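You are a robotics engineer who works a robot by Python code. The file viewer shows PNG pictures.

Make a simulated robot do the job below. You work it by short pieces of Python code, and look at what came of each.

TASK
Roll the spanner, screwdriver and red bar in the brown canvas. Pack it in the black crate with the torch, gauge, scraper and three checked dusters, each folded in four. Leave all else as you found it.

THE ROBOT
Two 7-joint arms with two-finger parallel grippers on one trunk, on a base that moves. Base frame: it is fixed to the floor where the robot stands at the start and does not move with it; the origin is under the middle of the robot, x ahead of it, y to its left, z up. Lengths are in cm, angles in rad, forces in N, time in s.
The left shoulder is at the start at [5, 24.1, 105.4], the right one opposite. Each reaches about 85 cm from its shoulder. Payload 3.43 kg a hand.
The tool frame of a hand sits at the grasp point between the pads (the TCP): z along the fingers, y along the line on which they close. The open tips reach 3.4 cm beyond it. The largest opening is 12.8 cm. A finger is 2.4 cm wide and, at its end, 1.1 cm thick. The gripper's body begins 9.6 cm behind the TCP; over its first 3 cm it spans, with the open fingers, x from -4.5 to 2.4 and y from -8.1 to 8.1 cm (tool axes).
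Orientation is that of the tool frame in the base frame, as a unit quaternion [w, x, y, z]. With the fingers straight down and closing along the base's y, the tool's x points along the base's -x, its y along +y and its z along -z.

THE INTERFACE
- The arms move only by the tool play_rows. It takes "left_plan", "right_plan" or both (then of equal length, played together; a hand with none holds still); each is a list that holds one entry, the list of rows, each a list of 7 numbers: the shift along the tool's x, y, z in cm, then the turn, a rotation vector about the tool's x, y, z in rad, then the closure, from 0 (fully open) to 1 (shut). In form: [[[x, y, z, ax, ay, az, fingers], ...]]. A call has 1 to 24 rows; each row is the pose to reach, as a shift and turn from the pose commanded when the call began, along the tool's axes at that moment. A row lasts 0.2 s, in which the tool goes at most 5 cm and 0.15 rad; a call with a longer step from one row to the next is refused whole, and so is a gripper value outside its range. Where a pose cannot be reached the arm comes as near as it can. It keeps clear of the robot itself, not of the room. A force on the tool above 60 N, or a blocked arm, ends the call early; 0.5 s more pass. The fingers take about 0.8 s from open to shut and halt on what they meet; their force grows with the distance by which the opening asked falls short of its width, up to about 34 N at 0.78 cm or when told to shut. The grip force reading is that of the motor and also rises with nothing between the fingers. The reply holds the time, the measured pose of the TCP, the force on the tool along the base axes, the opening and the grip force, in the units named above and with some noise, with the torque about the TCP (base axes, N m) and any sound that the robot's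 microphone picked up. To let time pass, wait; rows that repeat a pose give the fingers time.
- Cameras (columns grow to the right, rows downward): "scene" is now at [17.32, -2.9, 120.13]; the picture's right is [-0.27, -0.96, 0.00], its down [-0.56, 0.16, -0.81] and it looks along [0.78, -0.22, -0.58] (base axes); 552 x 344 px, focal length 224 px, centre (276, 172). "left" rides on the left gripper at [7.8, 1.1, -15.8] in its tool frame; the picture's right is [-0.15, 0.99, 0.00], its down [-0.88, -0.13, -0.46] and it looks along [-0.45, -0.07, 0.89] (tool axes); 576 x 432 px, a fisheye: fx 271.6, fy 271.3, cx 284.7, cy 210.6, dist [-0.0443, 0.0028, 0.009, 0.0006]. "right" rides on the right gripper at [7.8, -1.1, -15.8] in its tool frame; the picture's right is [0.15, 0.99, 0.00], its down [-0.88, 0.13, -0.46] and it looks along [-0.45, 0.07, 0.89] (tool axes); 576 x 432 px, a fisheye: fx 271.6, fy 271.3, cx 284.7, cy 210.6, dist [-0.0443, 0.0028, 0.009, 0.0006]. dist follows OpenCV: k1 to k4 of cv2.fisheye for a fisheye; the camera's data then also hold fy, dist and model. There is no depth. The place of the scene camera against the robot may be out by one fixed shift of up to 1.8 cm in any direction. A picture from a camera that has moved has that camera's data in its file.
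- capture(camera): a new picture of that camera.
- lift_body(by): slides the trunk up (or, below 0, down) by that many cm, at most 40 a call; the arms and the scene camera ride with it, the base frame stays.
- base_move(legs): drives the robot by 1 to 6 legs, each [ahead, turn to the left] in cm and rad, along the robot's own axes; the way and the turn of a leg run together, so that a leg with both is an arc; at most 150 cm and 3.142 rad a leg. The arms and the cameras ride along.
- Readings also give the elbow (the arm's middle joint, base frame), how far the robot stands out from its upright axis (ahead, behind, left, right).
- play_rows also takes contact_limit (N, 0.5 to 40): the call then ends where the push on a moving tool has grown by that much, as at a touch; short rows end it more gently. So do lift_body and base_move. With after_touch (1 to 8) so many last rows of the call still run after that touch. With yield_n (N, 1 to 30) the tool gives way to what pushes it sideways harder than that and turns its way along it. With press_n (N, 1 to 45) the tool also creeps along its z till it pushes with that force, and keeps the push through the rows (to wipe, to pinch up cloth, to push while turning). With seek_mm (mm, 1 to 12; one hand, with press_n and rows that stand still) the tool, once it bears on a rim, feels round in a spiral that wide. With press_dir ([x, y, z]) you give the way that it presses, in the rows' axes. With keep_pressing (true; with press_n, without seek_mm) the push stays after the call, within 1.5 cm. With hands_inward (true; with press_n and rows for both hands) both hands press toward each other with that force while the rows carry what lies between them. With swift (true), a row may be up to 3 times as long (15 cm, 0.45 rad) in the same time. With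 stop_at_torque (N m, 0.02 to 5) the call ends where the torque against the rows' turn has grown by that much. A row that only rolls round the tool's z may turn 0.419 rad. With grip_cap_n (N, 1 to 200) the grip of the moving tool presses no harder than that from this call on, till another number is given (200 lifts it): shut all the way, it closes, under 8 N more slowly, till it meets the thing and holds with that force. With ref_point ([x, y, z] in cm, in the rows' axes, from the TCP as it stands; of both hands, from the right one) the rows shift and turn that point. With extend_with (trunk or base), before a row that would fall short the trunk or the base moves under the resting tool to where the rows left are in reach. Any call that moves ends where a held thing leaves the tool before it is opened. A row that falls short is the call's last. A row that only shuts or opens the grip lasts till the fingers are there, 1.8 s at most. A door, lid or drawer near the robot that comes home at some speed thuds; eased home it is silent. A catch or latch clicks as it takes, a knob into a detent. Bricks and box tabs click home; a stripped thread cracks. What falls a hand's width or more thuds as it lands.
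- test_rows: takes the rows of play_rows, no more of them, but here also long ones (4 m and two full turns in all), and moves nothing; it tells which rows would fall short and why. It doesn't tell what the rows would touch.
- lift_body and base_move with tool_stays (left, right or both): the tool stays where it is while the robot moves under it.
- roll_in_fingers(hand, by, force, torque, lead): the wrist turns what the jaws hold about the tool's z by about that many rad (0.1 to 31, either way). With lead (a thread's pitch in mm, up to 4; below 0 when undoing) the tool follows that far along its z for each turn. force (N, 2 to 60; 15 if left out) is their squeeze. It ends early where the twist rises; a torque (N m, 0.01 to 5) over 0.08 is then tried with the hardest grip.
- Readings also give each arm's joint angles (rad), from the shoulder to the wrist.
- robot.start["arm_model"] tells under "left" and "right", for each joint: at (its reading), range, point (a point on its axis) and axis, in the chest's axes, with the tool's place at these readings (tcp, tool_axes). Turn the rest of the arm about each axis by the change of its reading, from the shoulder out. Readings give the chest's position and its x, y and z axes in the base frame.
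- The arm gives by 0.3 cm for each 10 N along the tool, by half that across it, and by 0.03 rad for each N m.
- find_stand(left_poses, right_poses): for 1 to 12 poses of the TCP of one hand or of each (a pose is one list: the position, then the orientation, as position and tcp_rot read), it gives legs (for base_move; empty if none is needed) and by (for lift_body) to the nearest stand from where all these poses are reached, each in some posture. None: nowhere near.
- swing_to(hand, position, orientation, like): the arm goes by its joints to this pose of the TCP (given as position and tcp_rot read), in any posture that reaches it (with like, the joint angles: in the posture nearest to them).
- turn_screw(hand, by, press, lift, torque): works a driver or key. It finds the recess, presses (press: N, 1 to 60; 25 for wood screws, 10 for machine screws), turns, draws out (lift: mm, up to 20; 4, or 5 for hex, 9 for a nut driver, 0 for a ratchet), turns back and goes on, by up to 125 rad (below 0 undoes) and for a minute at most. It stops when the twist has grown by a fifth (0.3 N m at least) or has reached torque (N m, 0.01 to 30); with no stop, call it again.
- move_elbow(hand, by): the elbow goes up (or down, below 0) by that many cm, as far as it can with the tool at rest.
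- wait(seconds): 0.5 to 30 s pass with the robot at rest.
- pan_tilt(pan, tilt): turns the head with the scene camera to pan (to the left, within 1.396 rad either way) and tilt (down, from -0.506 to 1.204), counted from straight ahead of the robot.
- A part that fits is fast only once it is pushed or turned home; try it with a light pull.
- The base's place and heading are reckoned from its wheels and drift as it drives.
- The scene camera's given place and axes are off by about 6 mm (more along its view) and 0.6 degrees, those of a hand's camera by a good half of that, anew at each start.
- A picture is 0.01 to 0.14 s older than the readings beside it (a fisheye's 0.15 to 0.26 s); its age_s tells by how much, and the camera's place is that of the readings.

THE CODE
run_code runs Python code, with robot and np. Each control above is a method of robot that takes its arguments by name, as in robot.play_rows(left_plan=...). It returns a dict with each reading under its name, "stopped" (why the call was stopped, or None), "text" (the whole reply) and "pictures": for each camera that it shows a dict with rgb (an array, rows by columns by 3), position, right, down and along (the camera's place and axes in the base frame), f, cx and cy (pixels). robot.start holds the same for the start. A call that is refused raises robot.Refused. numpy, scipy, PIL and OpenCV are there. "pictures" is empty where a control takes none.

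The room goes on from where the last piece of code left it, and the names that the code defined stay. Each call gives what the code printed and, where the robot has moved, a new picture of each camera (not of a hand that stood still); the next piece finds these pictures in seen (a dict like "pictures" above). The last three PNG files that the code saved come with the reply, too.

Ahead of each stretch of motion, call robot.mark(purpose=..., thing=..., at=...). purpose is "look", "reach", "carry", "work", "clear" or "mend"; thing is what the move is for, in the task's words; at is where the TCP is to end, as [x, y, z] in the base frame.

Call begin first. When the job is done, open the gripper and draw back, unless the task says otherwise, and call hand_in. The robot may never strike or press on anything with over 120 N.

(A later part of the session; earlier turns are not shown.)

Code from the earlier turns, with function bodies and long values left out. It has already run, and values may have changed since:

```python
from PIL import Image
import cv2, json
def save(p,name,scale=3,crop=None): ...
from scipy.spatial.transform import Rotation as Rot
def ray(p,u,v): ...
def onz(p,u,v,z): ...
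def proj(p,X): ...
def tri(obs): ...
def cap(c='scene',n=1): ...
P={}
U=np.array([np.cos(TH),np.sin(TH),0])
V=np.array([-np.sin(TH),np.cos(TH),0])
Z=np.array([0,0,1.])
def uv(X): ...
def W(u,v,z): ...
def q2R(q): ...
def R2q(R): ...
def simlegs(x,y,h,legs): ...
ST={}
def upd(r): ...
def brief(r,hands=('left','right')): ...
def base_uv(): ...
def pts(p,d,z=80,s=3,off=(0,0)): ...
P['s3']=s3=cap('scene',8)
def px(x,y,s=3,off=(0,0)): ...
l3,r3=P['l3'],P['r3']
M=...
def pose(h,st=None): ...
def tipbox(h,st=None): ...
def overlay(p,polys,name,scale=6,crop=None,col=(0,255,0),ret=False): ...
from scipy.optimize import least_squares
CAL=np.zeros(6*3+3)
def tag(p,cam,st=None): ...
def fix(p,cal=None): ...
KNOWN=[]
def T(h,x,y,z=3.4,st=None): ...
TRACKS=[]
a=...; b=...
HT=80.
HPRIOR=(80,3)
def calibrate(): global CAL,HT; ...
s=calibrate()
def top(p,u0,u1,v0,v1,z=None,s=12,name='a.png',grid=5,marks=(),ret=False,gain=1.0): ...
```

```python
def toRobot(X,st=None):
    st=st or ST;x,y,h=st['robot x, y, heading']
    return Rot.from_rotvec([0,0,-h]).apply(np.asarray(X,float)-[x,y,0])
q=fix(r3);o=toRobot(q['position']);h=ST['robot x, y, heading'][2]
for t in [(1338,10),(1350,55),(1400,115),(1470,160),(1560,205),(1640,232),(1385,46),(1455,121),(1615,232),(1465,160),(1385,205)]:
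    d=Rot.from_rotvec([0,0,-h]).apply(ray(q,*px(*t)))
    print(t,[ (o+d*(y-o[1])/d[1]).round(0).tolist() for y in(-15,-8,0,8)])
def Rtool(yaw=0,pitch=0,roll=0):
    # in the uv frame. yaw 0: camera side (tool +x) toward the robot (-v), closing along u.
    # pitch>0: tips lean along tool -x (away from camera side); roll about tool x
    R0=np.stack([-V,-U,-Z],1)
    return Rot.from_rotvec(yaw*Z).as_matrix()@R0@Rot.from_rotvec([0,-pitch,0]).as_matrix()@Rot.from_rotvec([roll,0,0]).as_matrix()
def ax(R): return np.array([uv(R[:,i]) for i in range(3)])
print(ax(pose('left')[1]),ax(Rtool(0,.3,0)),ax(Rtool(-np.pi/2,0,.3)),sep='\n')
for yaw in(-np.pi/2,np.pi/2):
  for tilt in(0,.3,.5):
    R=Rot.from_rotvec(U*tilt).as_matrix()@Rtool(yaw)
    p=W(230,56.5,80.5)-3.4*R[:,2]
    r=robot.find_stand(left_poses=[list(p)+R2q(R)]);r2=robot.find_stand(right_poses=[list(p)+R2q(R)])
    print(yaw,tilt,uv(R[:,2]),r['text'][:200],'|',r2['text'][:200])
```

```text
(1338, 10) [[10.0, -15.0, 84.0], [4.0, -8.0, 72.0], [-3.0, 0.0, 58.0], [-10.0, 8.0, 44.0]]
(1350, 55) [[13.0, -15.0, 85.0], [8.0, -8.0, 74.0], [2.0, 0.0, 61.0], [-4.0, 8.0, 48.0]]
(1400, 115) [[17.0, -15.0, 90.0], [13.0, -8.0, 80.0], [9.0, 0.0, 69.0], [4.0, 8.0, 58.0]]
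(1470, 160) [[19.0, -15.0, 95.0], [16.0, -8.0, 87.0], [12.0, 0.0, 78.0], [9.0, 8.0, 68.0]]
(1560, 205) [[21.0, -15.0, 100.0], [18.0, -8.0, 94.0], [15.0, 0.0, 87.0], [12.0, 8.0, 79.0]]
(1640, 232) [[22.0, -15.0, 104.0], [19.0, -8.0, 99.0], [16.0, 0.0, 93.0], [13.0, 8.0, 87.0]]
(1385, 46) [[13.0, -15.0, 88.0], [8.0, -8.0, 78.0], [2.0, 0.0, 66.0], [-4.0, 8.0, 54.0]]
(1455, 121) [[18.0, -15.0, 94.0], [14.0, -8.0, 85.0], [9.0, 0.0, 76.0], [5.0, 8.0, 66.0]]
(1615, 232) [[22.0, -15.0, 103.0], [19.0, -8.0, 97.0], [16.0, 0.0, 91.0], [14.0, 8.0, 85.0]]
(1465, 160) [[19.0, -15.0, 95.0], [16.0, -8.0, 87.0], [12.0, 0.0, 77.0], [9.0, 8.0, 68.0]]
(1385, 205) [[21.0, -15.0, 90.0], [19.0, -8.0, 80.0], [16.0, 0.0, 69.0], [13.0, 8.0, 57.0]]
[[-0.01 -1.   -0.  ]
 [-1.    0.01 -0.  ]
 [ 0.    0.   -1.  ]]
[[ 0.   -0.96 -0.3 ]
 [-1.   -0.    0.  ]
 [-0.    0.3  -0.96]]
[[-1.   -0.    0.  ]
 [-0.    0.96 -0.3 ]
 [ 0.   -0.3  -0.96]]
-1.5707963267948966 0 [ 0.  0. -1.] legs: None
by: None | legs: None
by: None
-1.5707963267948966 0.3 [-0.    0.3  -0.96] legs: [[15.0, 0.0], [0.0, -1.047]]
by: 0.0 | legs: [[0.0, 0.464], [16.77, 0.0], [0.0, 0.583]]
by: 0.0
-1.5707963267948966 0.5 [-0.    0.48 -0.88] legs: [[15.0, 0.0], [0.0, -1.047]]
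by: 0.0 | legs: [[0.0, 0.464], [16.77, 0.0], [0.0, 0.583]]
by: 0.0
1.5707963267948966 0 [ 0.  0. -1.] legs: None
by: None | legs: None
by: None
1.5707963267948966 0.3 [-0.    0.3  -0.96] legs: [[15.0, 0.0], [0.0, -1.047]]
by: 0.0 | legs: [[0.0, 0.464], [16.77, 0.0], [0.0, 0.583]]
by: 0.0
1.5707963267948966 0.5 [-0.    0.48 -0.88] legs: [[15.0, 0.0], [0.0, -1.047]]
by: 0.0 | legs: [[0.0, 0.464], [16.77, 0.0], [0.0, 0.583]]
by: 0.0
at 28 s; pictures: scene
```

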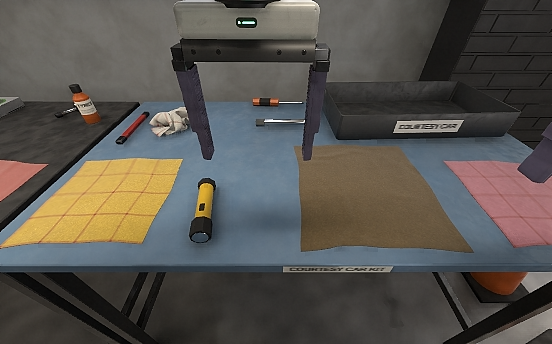

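```python
from scipy.spatial.transform import Slerp
from scipy.ndimage import gaussian_filter1d
G={'left':0.,'right':0.}
def clo(o): return float(np.clip(1-o/12.8,0,1))
def RU(a): return Rot.from_rotvec(U*a).as_matrix()
def RV(a): return Rot.from_rotvec(V*a).as_matrix()
def RZ(a): return Rot.from_rotvec(Z*a).as_matrix()
def tip(u,v,z,R,g=None):
    "waypoint from the place of the finger tips' middle"
    return (W(u,v,z)-3.4*R[:,2],R,g)
def tipuv(h): p,R=pose(h);return uv(p+3.4*R[:,2])
def ang(A,B): return Rot.from_matrix(A.T@B).magnitude()
def plan(way,vmax=4.2,wmax=.135,blend=1.0,start=None,ease=True):
    hs=list(way);n=len(way[hs[0]]);K={}
    for h in hs:
        p,R=(start or {}).get(h) or pose(h);k=[(p,R,G[h])]
        for w in way[h]:
            if w is None: k.append(k[-1])
            else: k.append((np.array(w[0],float),w[1],k[-1][2] if w[2] is None else w[2]))
        K[h]=k
    vm=np.broadcast_to(vmax,n)
    d=[max(1e-3,*[max(np.linalg.norm(K[h][i+1][0]-K[h][i][0])/vm[i],ang(K[h][i][1],K[h][i+1][1])/wmax) for h in hs]) for i in range(n)]
    S=np.concatenate([[0],np.cumsum(d)]);L=S[-1];m=max(int(L*20),20);ss=np.linspace(0,L,m+1)
    N=int(np.ceil(L+(1.5 if ease else 0)));N=max(N,1)
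    w=np.ones(N)
    if ease and N>=4: w[0]=.55;w[-1]=.3;w[-2]=.75
    t=np.cumsum(w)/w.sum()*L
    out={}
    for h in hs:
        k=K[h];Pp=np.stack([np.interp(ss,S,[a[0][j] for a in k]) for j in range(3)],1)
        Q=Slerp(S,Rot.from_matrix([a[1] for a in k]))(np.clip(ss,0,L)).as_quat()
        for i in range(1,len(Q)):
            if Q[i]@Q[i-1]<0: Q[i]*=-1
        A=np.hstack([Pp,Q])
        if blend>0 and n>1:
            B=np.vstack([2*A[0]-A[:0:-1],A,2*A[-1]-A[-2::-1]])
            A=gaussian_filter1d(B,blend*m/L*.6,axis=0,mode='nearest')[m:2*m+1]
        A=np.stack([np.interp(t,ss,A[:,j]) for j in range(7)],1)
        g=np.interp(t,S,[a[2] for a in k])
        o=[(A[i,:3],Rot.from_quat(A[i,3:]).as_matrix(),float(g[i])) for i in range(N)]
        o[-1]=k[-1];out[h]=o
    return out
def torows(p0,R0,poses):
    rows=[];prev=np.zeros(3)
    for p,R,g in poses:
        rv=Rot.from_matrix(R0.T@R).as_rotvec();a=np.linalg.norm(rv)
        if a>1e-6:
            alt=rv*(1-2*np.pi/a)
            if np.linalg.norm(alt-prev)<np.linalg.norm(rv-prev): rv=alt
        prev=rv
        rows.append([float(x) for x in np.concatenate([R0.T@(p-p0),rv,[np.clip(g,0,1)]])])
    return rows
def test(pl,start=None):
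    N=len(next(iter(pl.values())));idx=np.unique(np.linspace(0,N-1,min(N,24)).round().astype(int))
    r=robot.test_rows(**{h+'_plan':[torows(*pose(h),[pl[h][i] for i in idx])] for h in pl});print(N,'rows;',r['text']);return r
LAST={}
def run(pl,quiet=False,base=None,**kw):
    N=len(next(iter(pl.values())));nc=int(np.ceil(N/24));sz=int(np.ceil(N/nc))
    ref={h:(base or {}).get(h) or pose(h) for h in pl}
    for i in range(0,N,sz):
        r=robot.play_rows(**{h+'_plan':[torows(*ref[h],pl[h][i:i+sz])] for h in pl},**kw);upd(r)
        for h in pl:
            e=pl[h][min(i+sz,N)-1];G[h]=e[2];ref[h]=(e[0],e[1])
        if r['stopped']: break
    LAST['r']=r
    for c,p in r['pictures'].items(): tag(p,c)
    if not quiet:
        brief(r,())
        for h in pl:
            p,R=pose(h);e=pl[h][-1]
            print(' %s tip=%s err=%s/%.3f F=%s open=%.2f grip=%.1f q=%s'%(h,tipuv(h),uv(p-e[0]),ang(R,e[1]),uv(ST[h+'_ft_force']),ST[h+'_opening'],ST[h+'_grasp_force'],np.array(ST[h+'_joint angles'])))
    return r
def go(left=None,right=None,vmax=4.2,wmax=.135,blend=1.,dry=False,**kw):
    way={h:w for h,w in(('left',left),('right',right)) if w}
    pl=plan(way,vmax,wmax,blend)
    return test(pl) if dry else run(pl,**kw)
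def grip(left=None,right=None,n=1,**kw):
    d={h:g for h,g in(('left',left),('right',right)) if g is not None}
    return run({h:[(*pose(h),g)]*n for h,g in d.items()},**kw)
def mark(purpose,thing,at): robot.mark(purpose=purpose,thing=thing,at=[float(x) for x in at])
def cap(c='scene',n=3):
    ps=[robot.capture(camera=c)['pictures'][c] for i in range(n)]
    p=dict(ps[-1]); p['rgb']=np.mean([q['rgb'] for q in ps],0).round().astype(np.uint8)
    return tag(p,c)
def drive(legs,**kw):
    r=robot.base_move(legs=[[float(a),float(b)] for a,b in legs],**kw);LAST['r']=r;brief(r,());print('base',base_uv(),r['stands out']);return r
def head(pan,tilt): upd(robot.pan_tilt(pan=float(pan),tilt=float(tilt)))
mark('reach','the spanner',W(277,-1,101.7))
b=base_uv();d=np.array([246,-31.5])-b[:2];hd=np.arctan2(d[1],d[0])
r=drive([[0,hd-b[2]],[np.linalg.norm(d),0]])
head(0.9,0.7)
print(r['text'])
```

```text
t=31.4 stop=None
base [245.9  -31.92   0.82] [49.0, 28.0, 35.0, 56.0]
t: 31.4
left_position: [258.83, -91.29, 101.62]
left_tcp_rot: [0.0, -0.236, 0.972, -0.001]
left_ft_force: [1.2, -0.5, 0.7]
left_wrist_torque: [0.0, 0.17, 0.06]
left_opening: 12.8
left_grasp_force: 0.1
left_joint angles: [2.073, 0.232, -1.618, 1.414, -1.094, 1.712, -1.934]
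left_elbow: [235.61, -72.9, 120.1]
right_position: [269.3, -128.04, 104.52]
right_tcp_rot: [0.0, -0.233, 0.972, 0.0]
right_ft_force: [-0.9, 1.4, 1.2]
right_wrist_torque: [-0.44, -0.16, 0.05]
right_opening: 12.8
right_grasp_force: 0.1
right_joint angles: [-0.183, 2.197, 0.545, 1.822, -0.895, 1.676, -2.618]
right_elbow: [251.8, -152.1, 123.8]
trunk travel left (down, up): [-22.5, 17.6]
robot x, y, heading: [220.39, -113.64, 0.474]
stands out: [49.0, 28.0, 35.0, 56.0]
chest position: [220.62, -113.46, 105.36]
chest axes: [[0.89, 0.4559, -0.0002], [-0.4559, 0.89, 0.0], [0.0002, 0.0001, 1.0]]
head pan, tilt: [-0.002, 0.7]
at 33 s; pictures: scene, right, left
```

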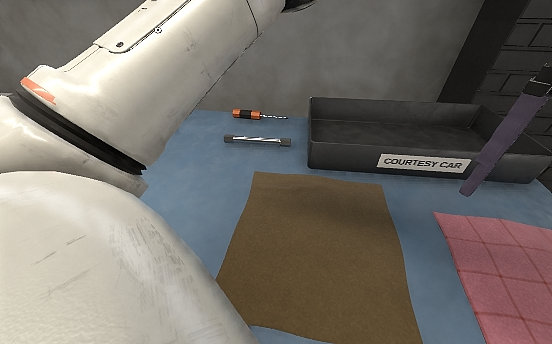

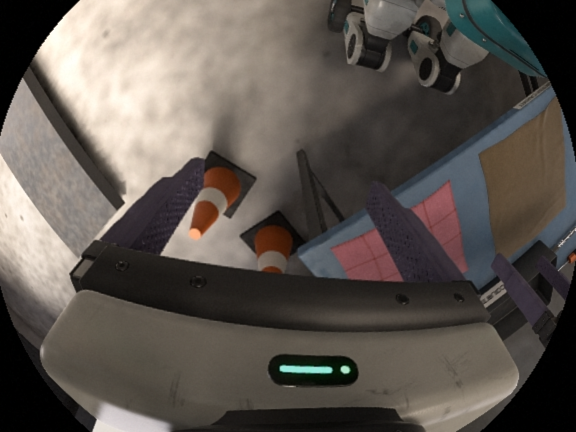

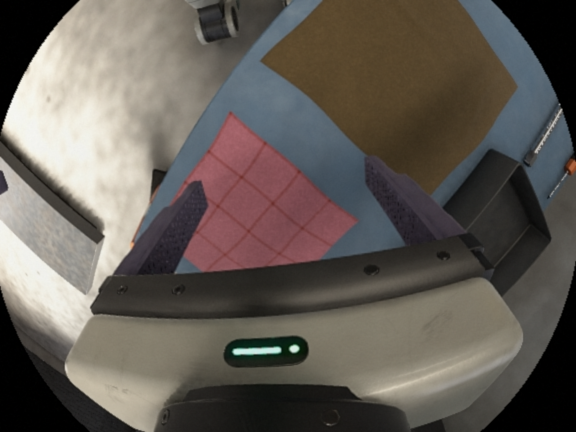

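```python
P['s4']=s4=cap('scene',5);P['l4']=l4=cap('left',3)
top(s4,215,285,-12,66,s=14,z=HT+.15);save(s4,'b.png',12,(215,100,325,160))
Rs=Rtool(np.pi/2)
print(ax(Rs))
go(left=[tip(255,20,101,Rtool(.3)),tip(236,41,91,Rs,clo(6))],dry=True)
```

```text
[[ 1. -0.  0.]
 [-0. -1.  0.]
 [ 0.  0. -1.]]
19 rows; every row is in reach
at 33 s; pictures: scene, a.png, b.png
```

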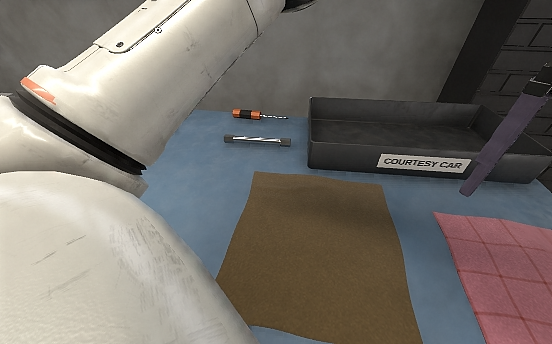

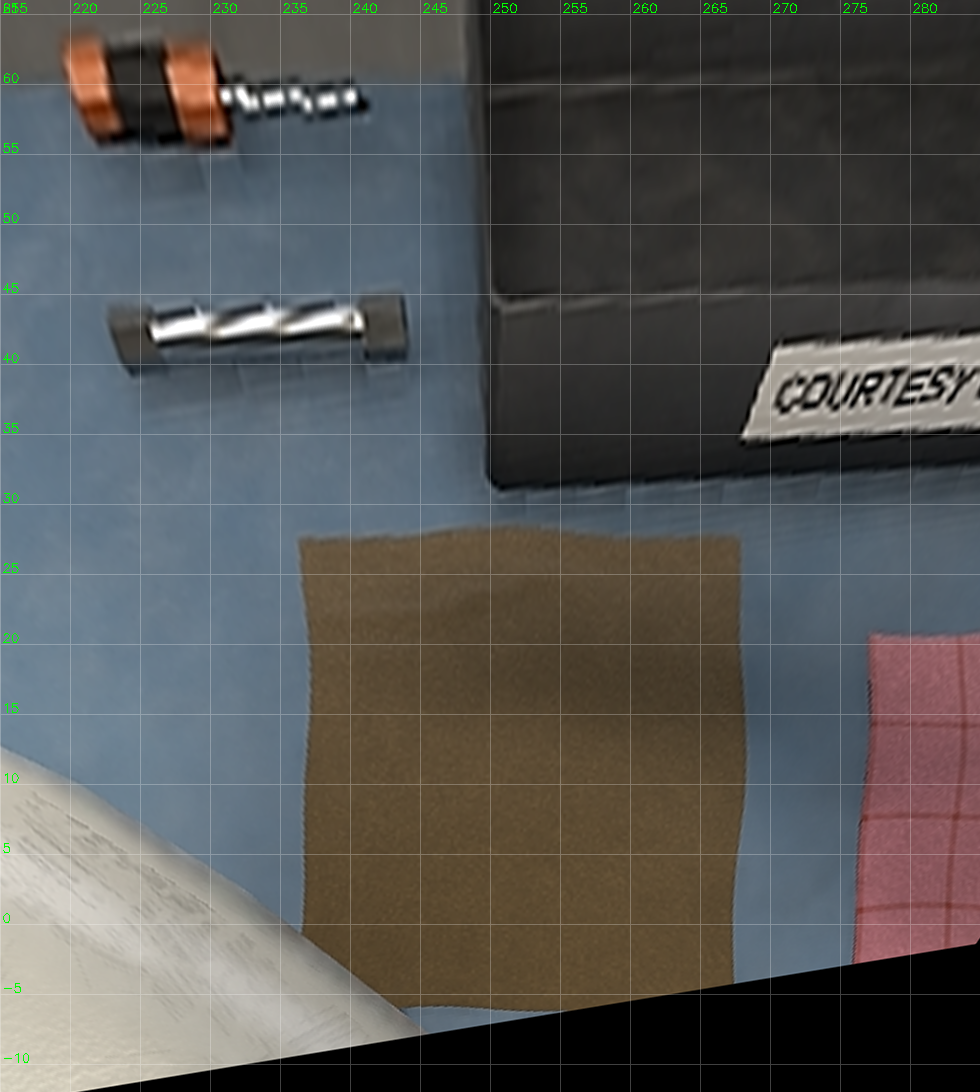

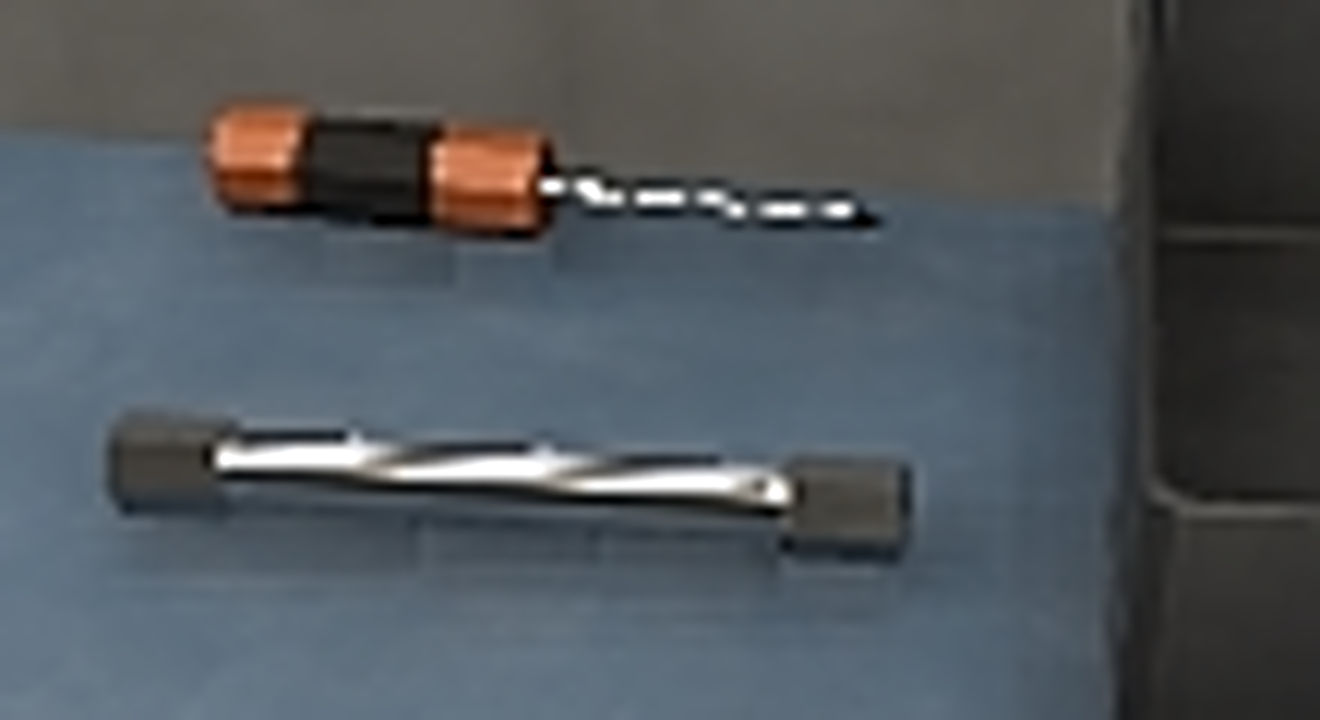

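```python
mark('reach','the spanner',W(233.7,41.2,83.5))
go(left=[tip(250,20,99,Rtool(.55)),tip(233.7,41.2,89,Rs,clo(6))])
P['l5']=l5=cap('left');P['s5']=s5=cap('scene')
save(l5,'a.png',3)
```

```text
t=37.1 stop=None
  left joints allow a turn about the tool's z of: [1.92, -3.84]
 left tip=[233.68  41.16  88.99] err=[-0.03 -0.03 -0.01]/0.005 F=[ 0.22 -0.03  0.2 ] open=6.00 grip=0.0 q=[ 2.11  1.23 -1.98  1.12 -1.46  1.74 -0.96]
at 37 s; pictures: scene, left, a.png
```

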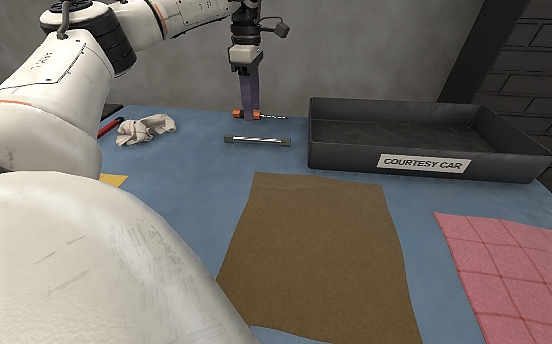

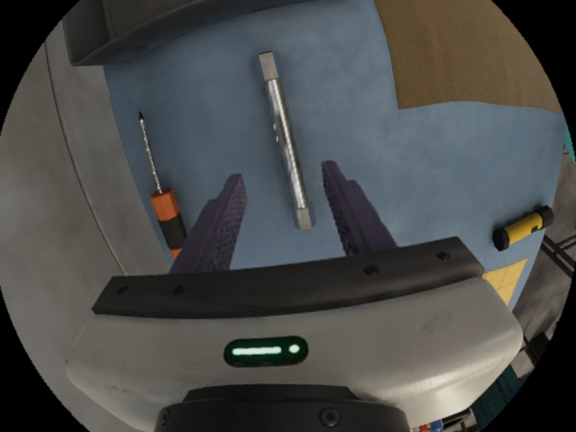

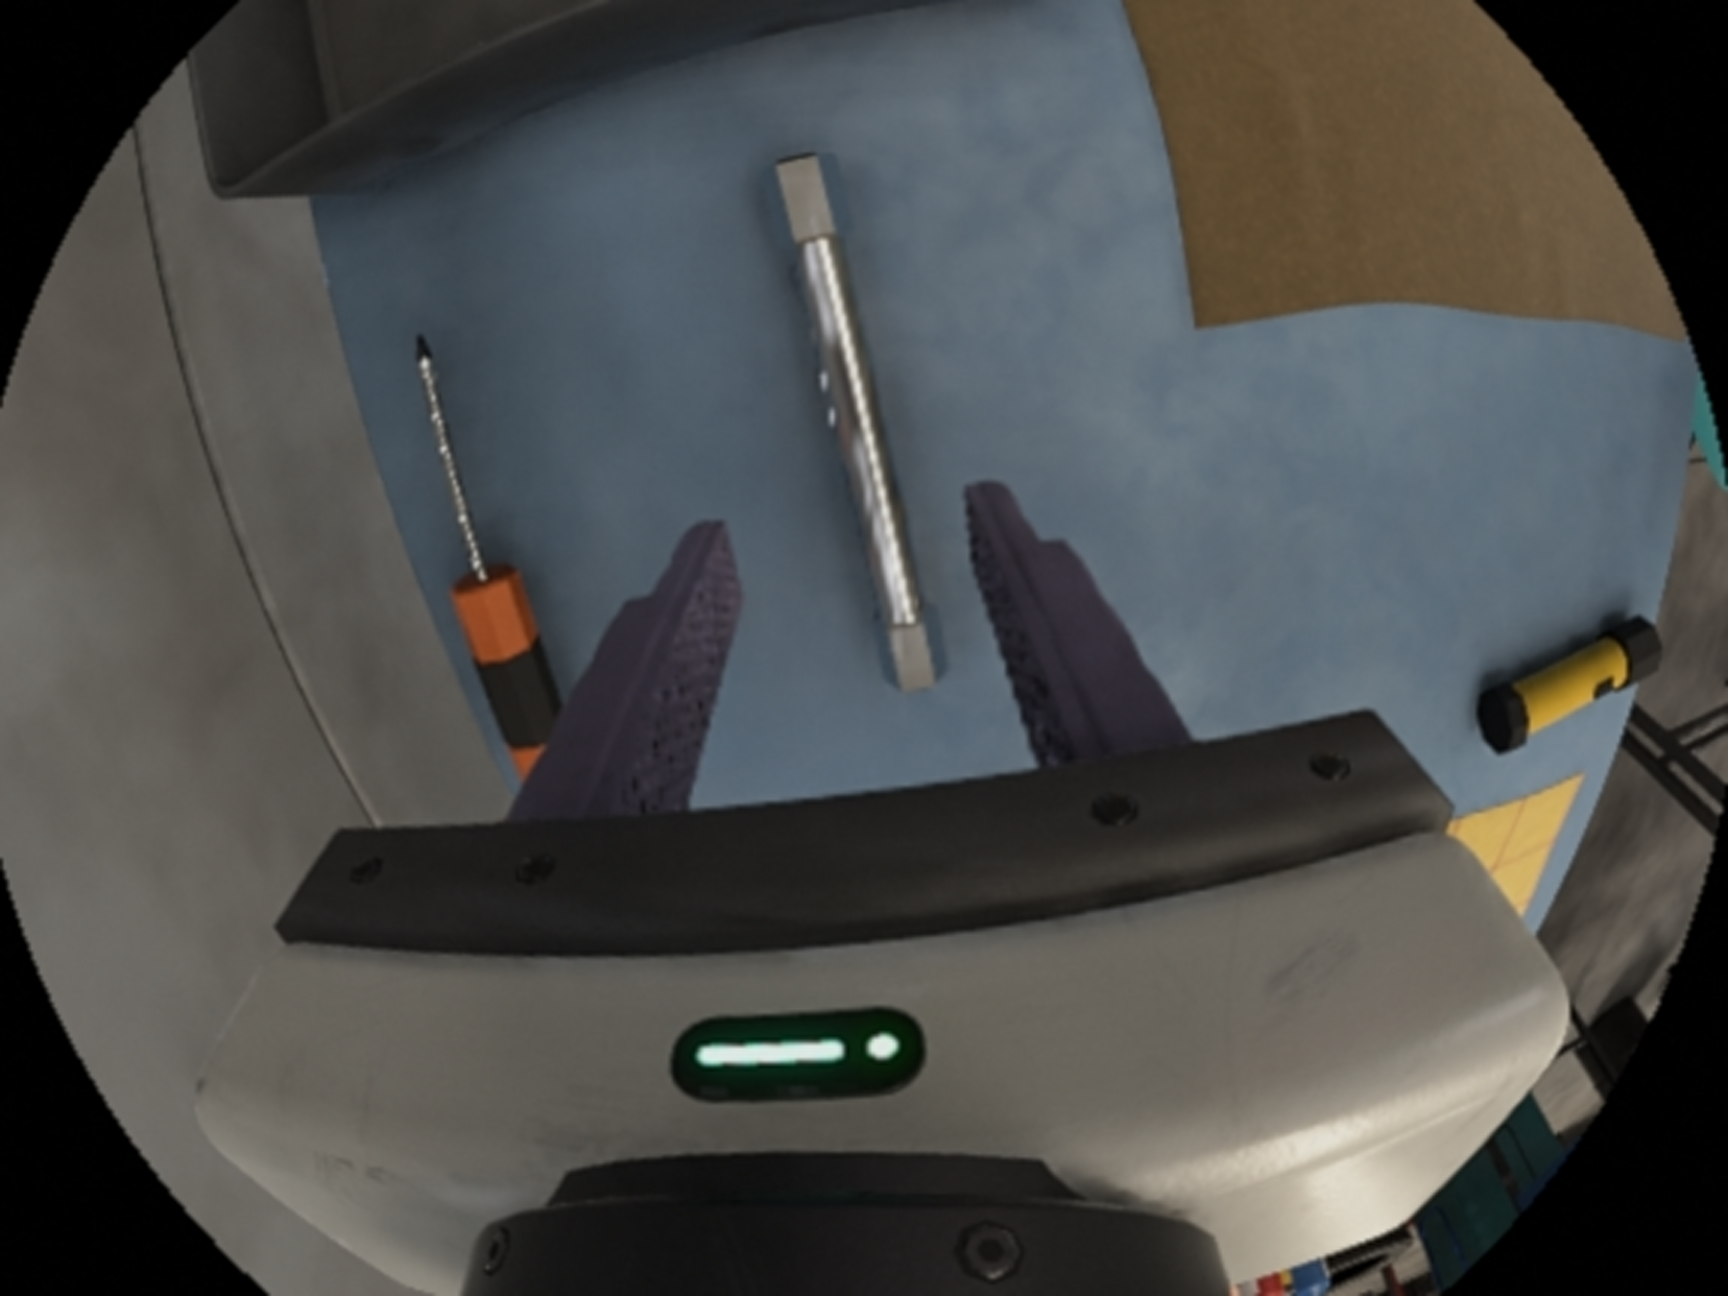

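```python
top(l5,218,254,22,64,s=24,z=HT+1.3,grid=2)
def tri_uv(*obs):
    X,e=tri([(fix(p),*t) for p,t in obs]);return uv(X),np.round(e,2)
def at(p,t,z): return uv(onz(fix(p),*t,z))
print('canvas fl',tri_uv((l5,px(1196,328)),(s4,(255,171.3))),tri_uv((l5,px(1196,328)),(l4,(517.5,87))))
print('sd tip',tri_uv((l5,px(420,335)),(s4,px(882,220,12,(215,100)))),tri_uv((l5,px(420,335)),(l4,(548,199))))
print('sp end',tri_uv((l5,px(796,158)),(s4,px(910,478,12,(215,100)))))
save(s5,'b.png',10,(85,95,195,160))
print(at(l5,px(776,161),HT+2.4),at(l5,px(816,155),HT+2.4),at(l5,px(899,689),HT+2.4),at(l5,px(935,684),HT+2.4))
print(at(l5,px(452,592),HT+1.7),at(l5,px(518,572),HT+1.7),at(l5,px(420,335),HT+1.7))
```

```text
canvas fl (array([236.88,  27.63,  79.66]), array([0.33, 0.33])) (array([237.13,  27.54,  79.37]), array([0.06, 0.06]))
sd tip (array([241.8 ,  55.74,  81.42]), array([0.09, 0.09])) (array([242.  ,  56.3 ,  80.66]), array([0.13, 0.13]))
sp end (array([244.35,  41.22,  81.9 ]), array([0.2, 0.2]))
[244.53  41.86  82.22] [244.5   40.61  82.22] [225.26  40.65  82.22] [225.27  39.29  82.22]
[231.75  57.56  81.52] [232.04  54.3   81.52] [241.88  55.7   81.52]
at 37 s; pictures: a.png, b.png
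```

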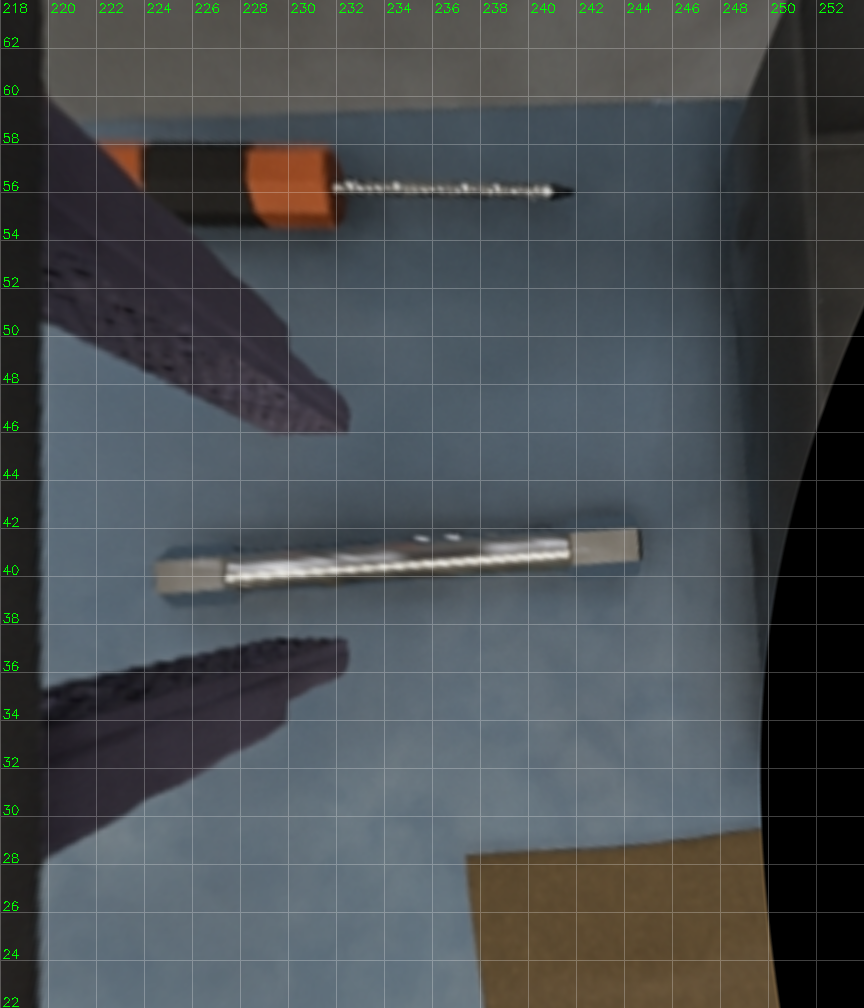

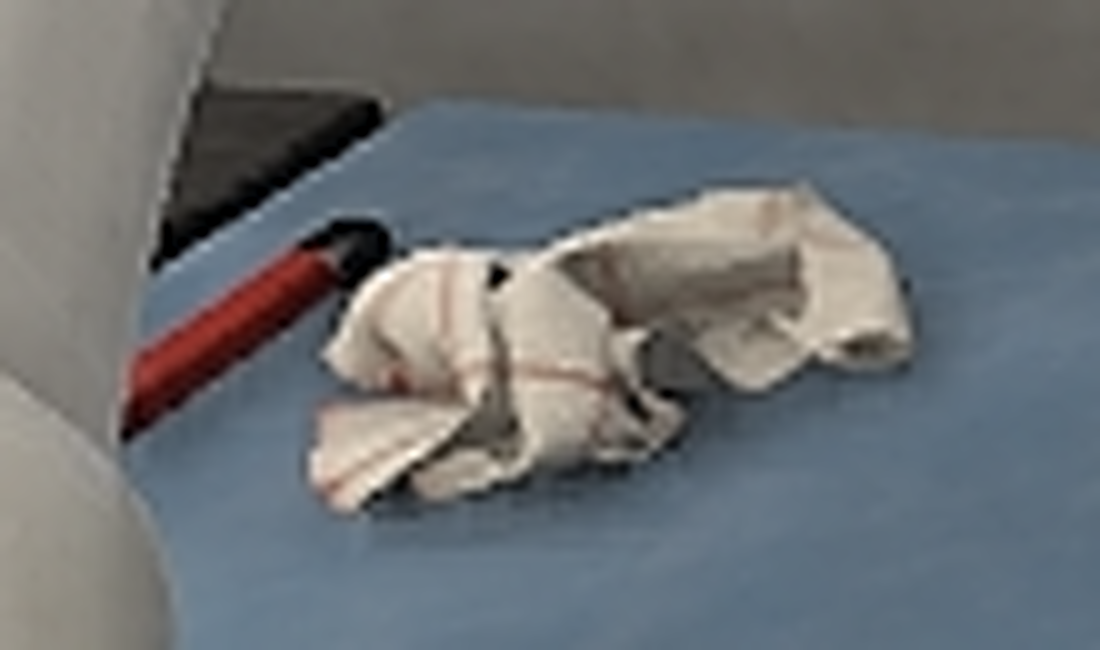

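```python
Rsp=Rtool(np.pi/2+.066)
go(left=[tip(234.9,40.6,83.5,Rsp,clo(4.6)),tip(234.9,40.6,80.25,Rsp)],vmax=2.5)
grip(left=1,grip_cap_n=22)
```

```text
t=38.7 stop=None
  left joints allow a turn about the tool's z of: [2.094, -3.84]
 left tip=[234.88  40.6   80.24] err=[-0.02  0.01 -0.01]/0.004 F=[ 0.76 -0.04  1.2 ] open=4.48 grip=0.1 q=[ 1.98  1.26 -2.08  1.22 -1.42  1.51 -0.84]
t=40.3 stop=None
  left_mean force: [0.91, -0.38, 1.26]
  right_mean force: [-0.65, 0.55, 0.32]
  left joints allow a turn about the tool's z of: [2.094, -3.84]
 left tip=[234.88  40.61  80.25] err=[0.   0.   0.01]/0.002 F=[1.32 0.16 1.2 ] open=1.80 grip=19.9 q=[ 1.98  1.26 -2.08  1.22 -1.42  1.51 -0.84]
at 40 s; pictures: scene, left
```

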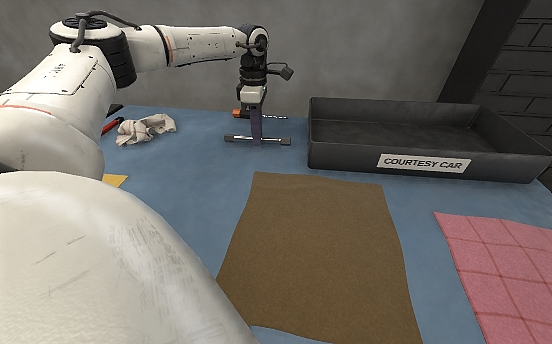

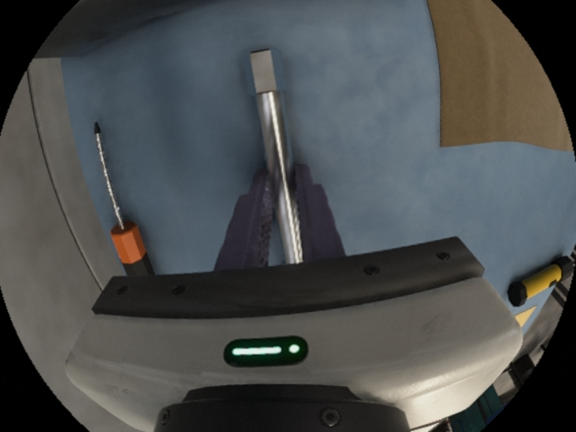

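```python
P['l6']=cap('left')
Rs=Rtool(np.pi/2+.01)
mark('carry','the spanner',W(252.5,15,83.9))
go(left=[tip(234.9,39.5,85,Rsp),tip(237,25,86,Rs),tip(252.5,15,84.5,Rs),tip(252.5,15,81.3,Rs)],vmax=[3.5,4.2,4.2,2.5],blend=.8)
r=go(left=[tip(252.5,15,80.0,Rs)],vmax=.3,contact_limit=5)
P['l7']=cap('left');top(P['l7'],232,275,-12,34,s=20)
```

```text
t=43.3 stop=None
  left joints allow a turn about the tool's z of: [3.142, -2.793]
 left tip=[252.67  15.09  81.12] err=[ 0.18  0.08 -0.18]/0.011 F=[ 0.02 -0.63 -1.3 ] open=1.80 grip=20.4 q=[ 2.03  1.06 -2.02  2.1  -1.4   1.44  0.17]
t=45.2 stop=stopped in row 6 (left hand): the force on the tool changed by as much as was asked; the commanded pose now lies on the row's line, as far along as the tool got
  left joints allow a turn about the tool's z of: [3.142, -2.793]
  stopped in row 6 (left hand): the force on the tool changed by as much as was asked; the commanded pose now lies on the row's line, as far along as the tool got
 left tip=[252.54  15.07  80.34] err=[0.04 0.07 0.34]/0.003 F=[ 0.32 -0.31  0.2 ] open=1.80 grip=20.4 q=[ 2.02  1.07 -2.02  2.1  -1.42  1.42  0.16]
at 45 s; pictures: scene, left, a.png
```

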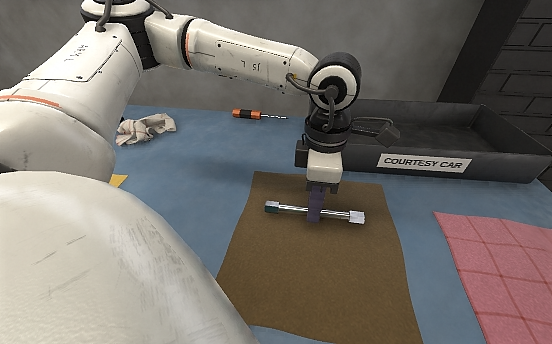

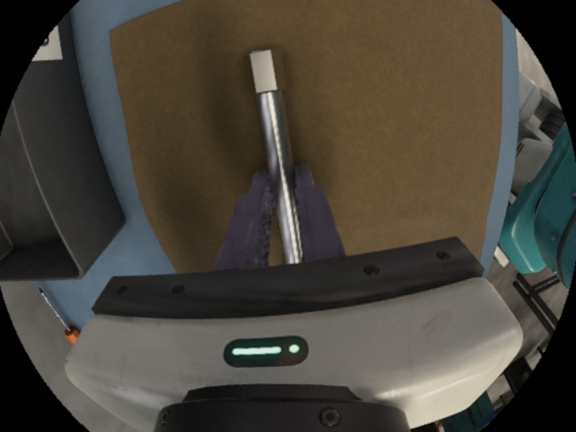

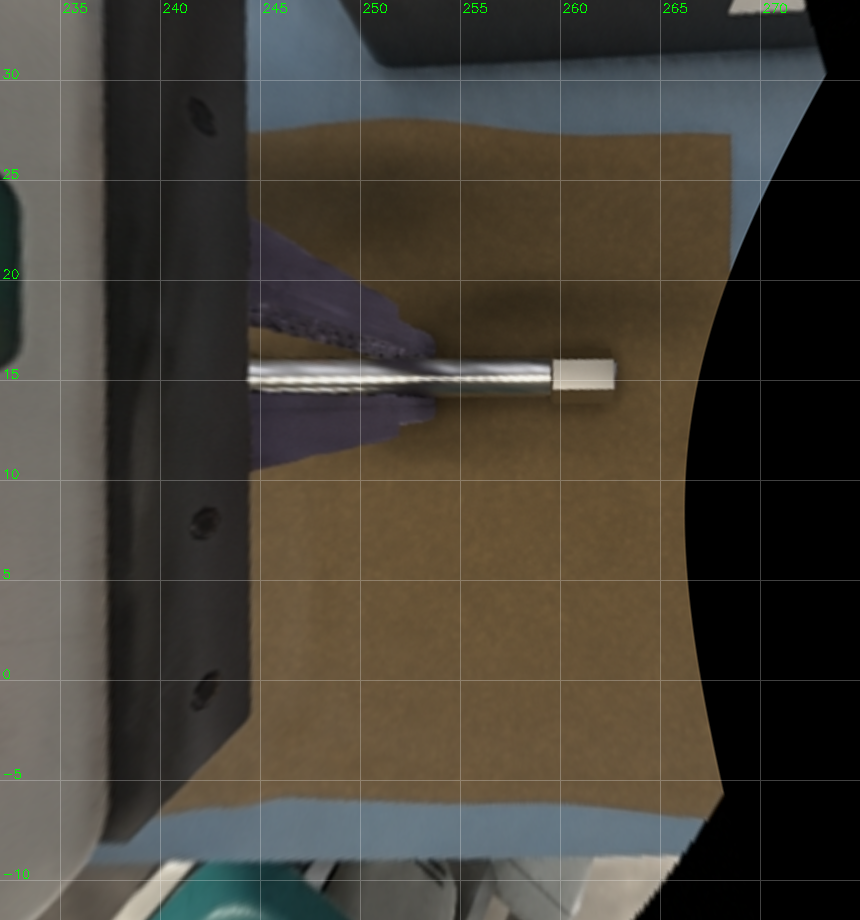

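```python
mark('clear','the spanner',W(252.5,15,89))
grip(left=clo(3.6))
Rb=RU(.65)@Rtool(np.pi)
mark('reach','the red bar',W(184,36,83.5))
w=[tip(252.5,15,86,Rs),tip(222,22,94,RU(.3)@Rtool(2.4),clo(4.4)),tip(184.5,35,89.5,Rb)]
r=go(left=w,dry=True)
if 'every row' in r['text']:
    go(left=w)
    P['l8']=l8=cap('left');P['s8']=s8=cap('scene');top(l8,165,215,20,62,s=22,z=HT+1.1,grid=2)
```

```text
t=45.7 stop=None
  left_mean force: [0.24, -0.84, -0.01]
  right_mean force: [-1.11, 0.42, 0.82]
  left joints allow a turn about the tool's z of: [3.142, -2.793]
 left tip=[252.45  14.95  80.34] err=[-0.08 -0.13  0.  ]/0.002 F=[ 0.69 -1.03 -0.2 ] open=3.60 grip=0.0 q=[ 2.02  1.08 -2.02  2.11 -1.42  1.42  0.16]
20 rows; every row is in reach
t=50.3 stop=None
  left joints allow a turn about the tool's z of: [2.443, -3.491]
 left tip=[184.56  35.26  89.43] err=[ 0.06  0.26 -0.07]/0.004 F=[ 0.06 -1.04  1.2 ] open=4.32 grip=0.1 q=[ 1.79  2.15 -1.25  0.91 -1.64  1.33 -0.57]
at 50 s; pictures: scene, left, a.png
```

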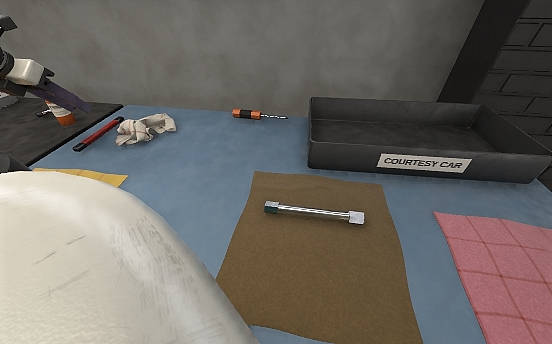

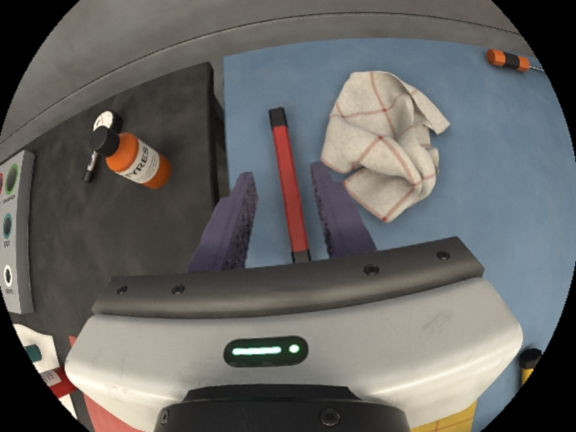

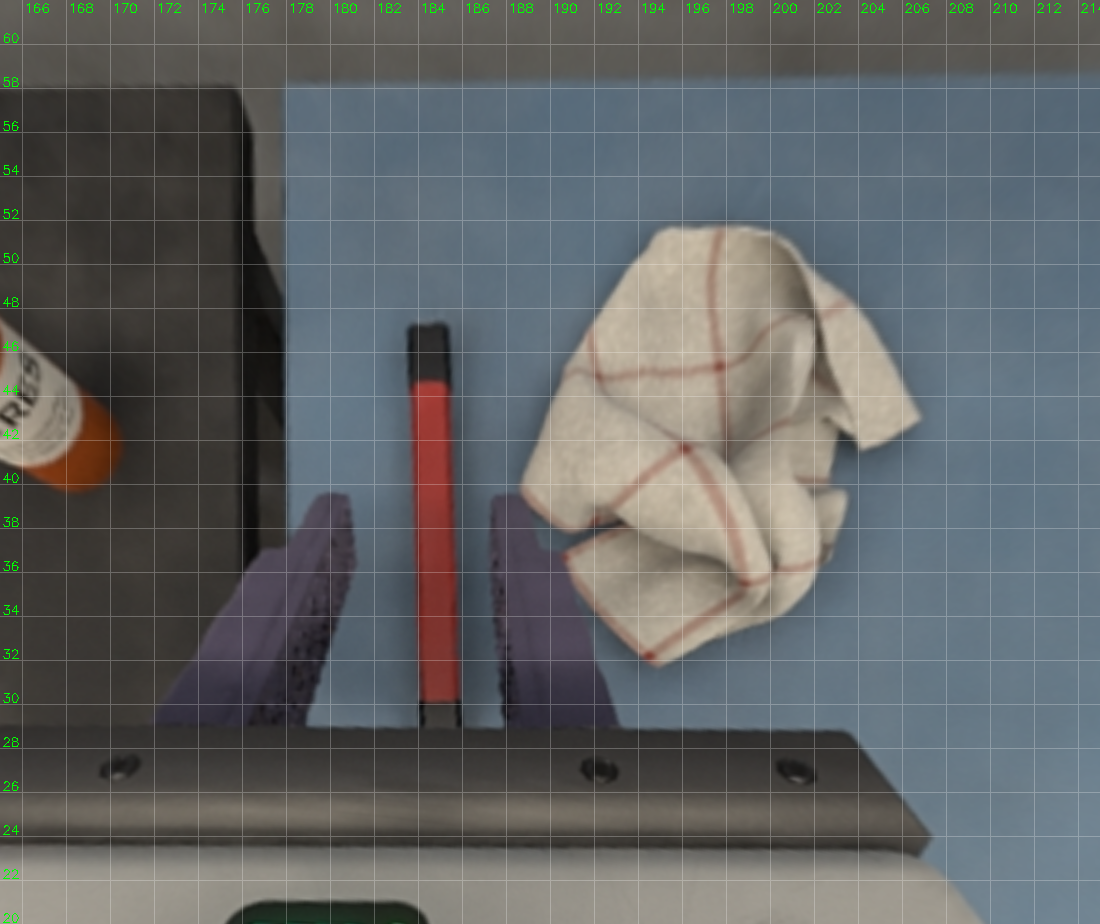

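```python
Rb=RZ(.03)@RU(.65)@Rtool(np.pi)
go(left=[tip(184.8,37,84,Rb,clo(3.8)),tip(184.78,38,80.8,Rb)],vmax=2.5)
grip(left=1)
save(cap('scene'),'a.png',4,(0,60,276,230))
```

```text
t=52.0 stop=None
  left joints allow a turn about the tool's z of: [2.269, -3.665]
 left tip=[184.82  38.    80.85] err=[0.03 0.   0.05]/0.002 F=[ 0.81 -0.77  0.5 ] open=3.72 grip=0.1 q=[ 1.99  2.13 -1.55  0.84 -1.64  1.14 -0.59]
t=53.4 stop=None
  left_mean force: [0.08, -1.33, 0.61]
  right_mean force: [-0.74, 1.79, 0.65]
  left joints allow a turn about the tool's z of: [2.269, -3.665]
 left tip=[184.81  38.    80.85] err=[-0.01 -0.    0.  ]/0.000 F=[ 0.24 -1.83  0.5 ] open=1.76 grip=20.4 q=[ 1.99  2.13 -1.55  0.84 -1.64  1.14 -0.59]
at 53 s; pictures: scene, left, a.png
```

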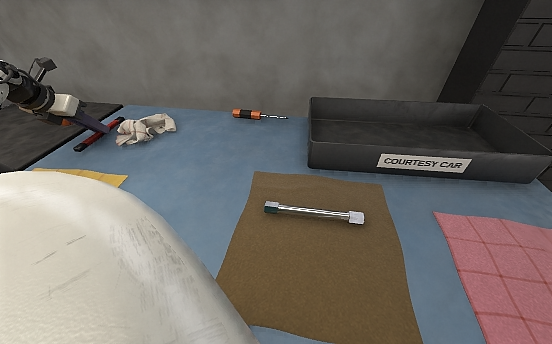

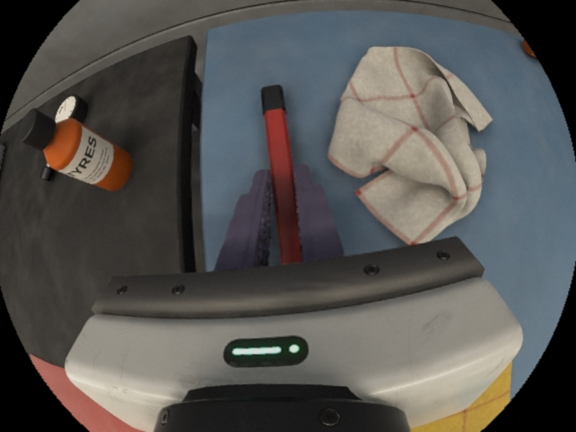

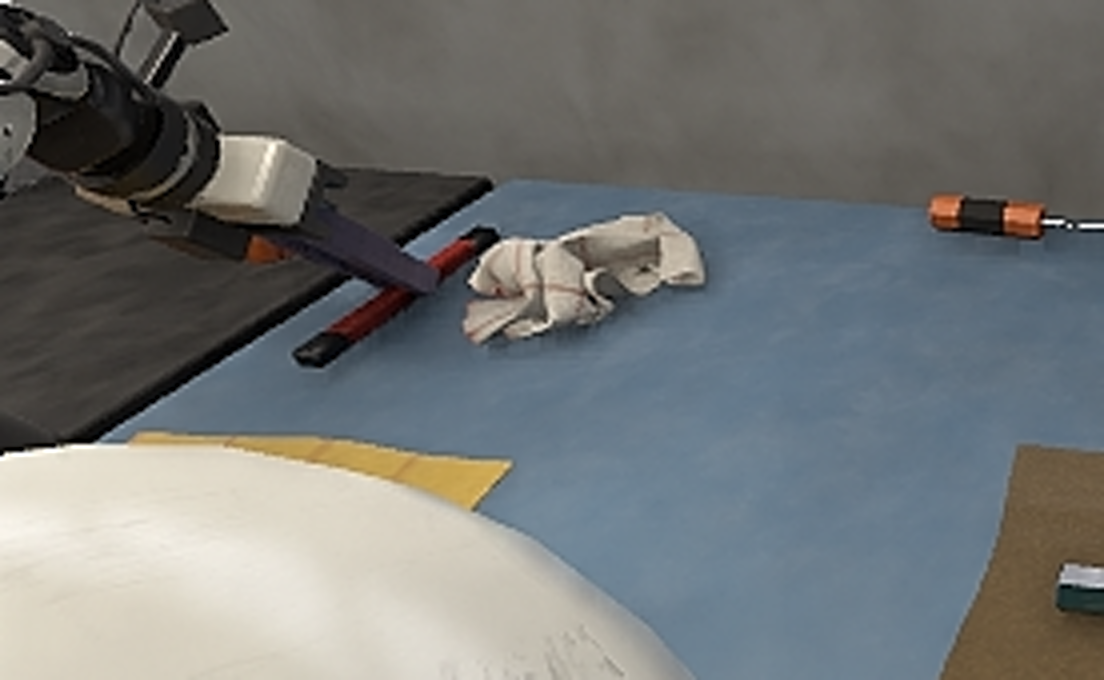

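```python
P['l9']=cap('left');P['s9']=cap('scene')
Rb2=RZ(-np.pi/2+.01-.03)@Rb
w=[tip(184.8,36.5,89,Rb),tip(218,22,91,RZ(-.8)@Rb),tip(253.2,11.9,87,Rb2),tip(253.2,11.9,84,Rb2)]
r=go(left=w,dry=True)
if 'every row' in r['text']:
    mark('carry','the red bar',W(251,12,83.6))
    go(left=w,vmax=[3.5,4.2,4.2,2.5])
    P['l10']=cap('left');top(P['l10'],238,272,2,30,s=28,z=HT+1.2,grid=2)
```

```text
21 rows; every row is in reach
t=58.3 stop=None
  left joints allow a turn about the tool's z of: [2.793, -2.967]
 left tip=[253.22  12.07  84.03] err=[0.02 0.16 0.03]/0.005 F=[-0.59 -1.6  -1.7 ] open=1.76 grip=20.3 q=[ 1.9   1.74 -1.87  2.47 -1.53  0.99 -0.08]
at 58 s; pictures: scene, left, a.png
```

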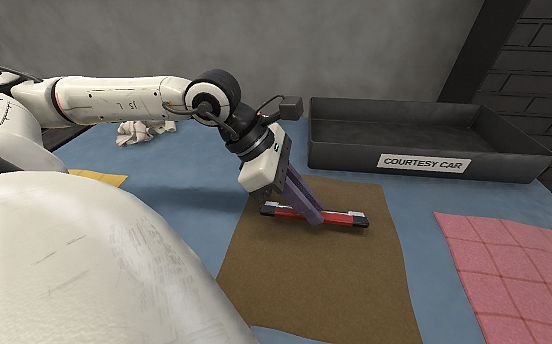

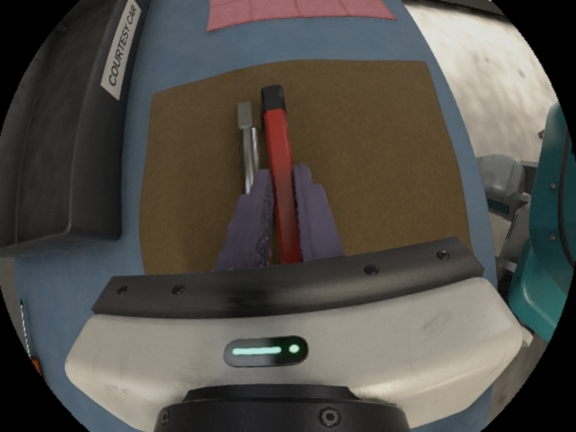

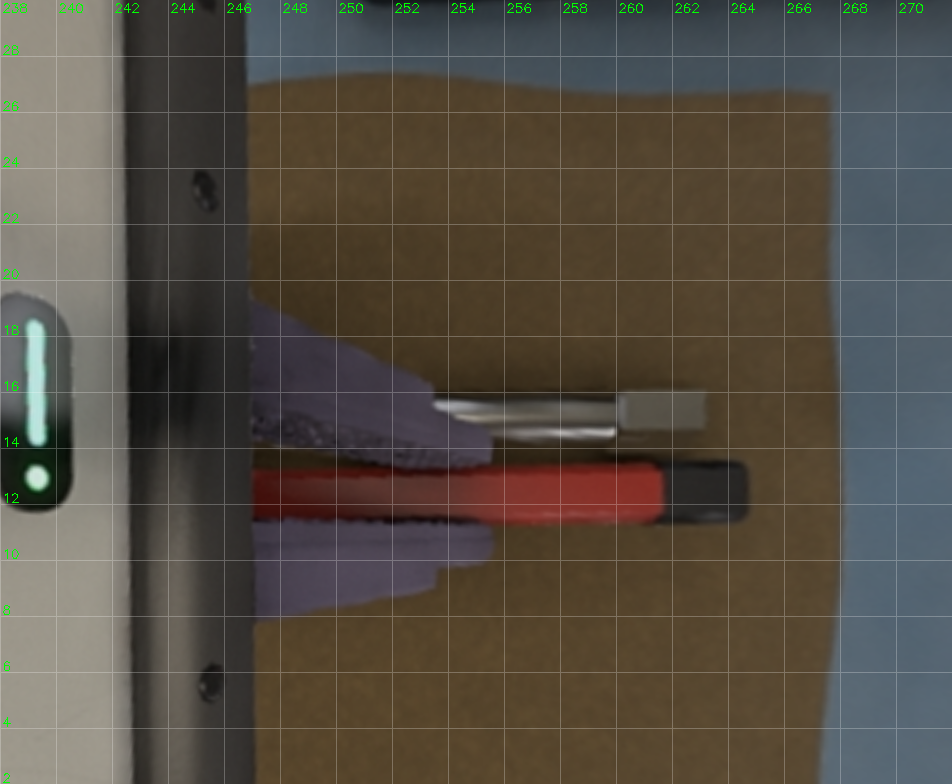

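```python
r=go(left=[tip(253.2,11.95,81.4,Rb2),tip(253.2,11.95,80.85,Rb2)],vmax=[1.2,.4],contact_limit=6,ease=None) if False else run(plan({'left':[tip(253.2,11.95,81.4,Rb2),tip(253.2,11.95,80.9,Rb2)]},vmax=[1.2,.4],blend=0))
mark('clear','the red bar',W(251,12,89))
t=tipuv('left')
go(left=[tip(t[0],t[1]-.15,t[2],Rb2,clo(2.3))],vmax=.1)
P['l11']=cap('left')
Rd=RU(.27)@Rtool(np.pi/2)
w=[tip(t[0]-1,t[1]-.15,86,Rb2),tip(240,35,93,RU(.2)@RV(-.2)@Rtool(np.pi/2),clo(5.4)),tip(227.8,54.2,87,Rd)]
r=go(left=w,dry=True)
go(left=w+[tip(227.8,56.1,80.7,Rd)],dry=True)
```

```text
t=59.6 stop=None
  left joints allow a turn about the tool's z of: [2.793, -2.967]
 left tip=[253.23  11.96  80.98] err=[0.03 0.01 0.07]/0.007 F=[-1.33 -1.01  3.8 ] open=1.76 grip=19.6 q=[ 1.82  1.74 -1.93  2.46 -1.62  0.88 -0.11]
t=60.6 stop=None
  left joints allow a turn about the tool's z of: [2.793, -2.967]
 left tip=[253.23  11.78  80.92] err=[-0.01 -0.02 -0.07]/0.004 F=[ 0.14 -0.38  1.7 ] open=2.24 grip=0.1 q=[ 1.82  1.74 -1.93  2.47 -1.63  0.88 -0.09]
15 rows; every row is in reach
16 rows; every row is in reach
at 61 s; pictures: scene, left
```

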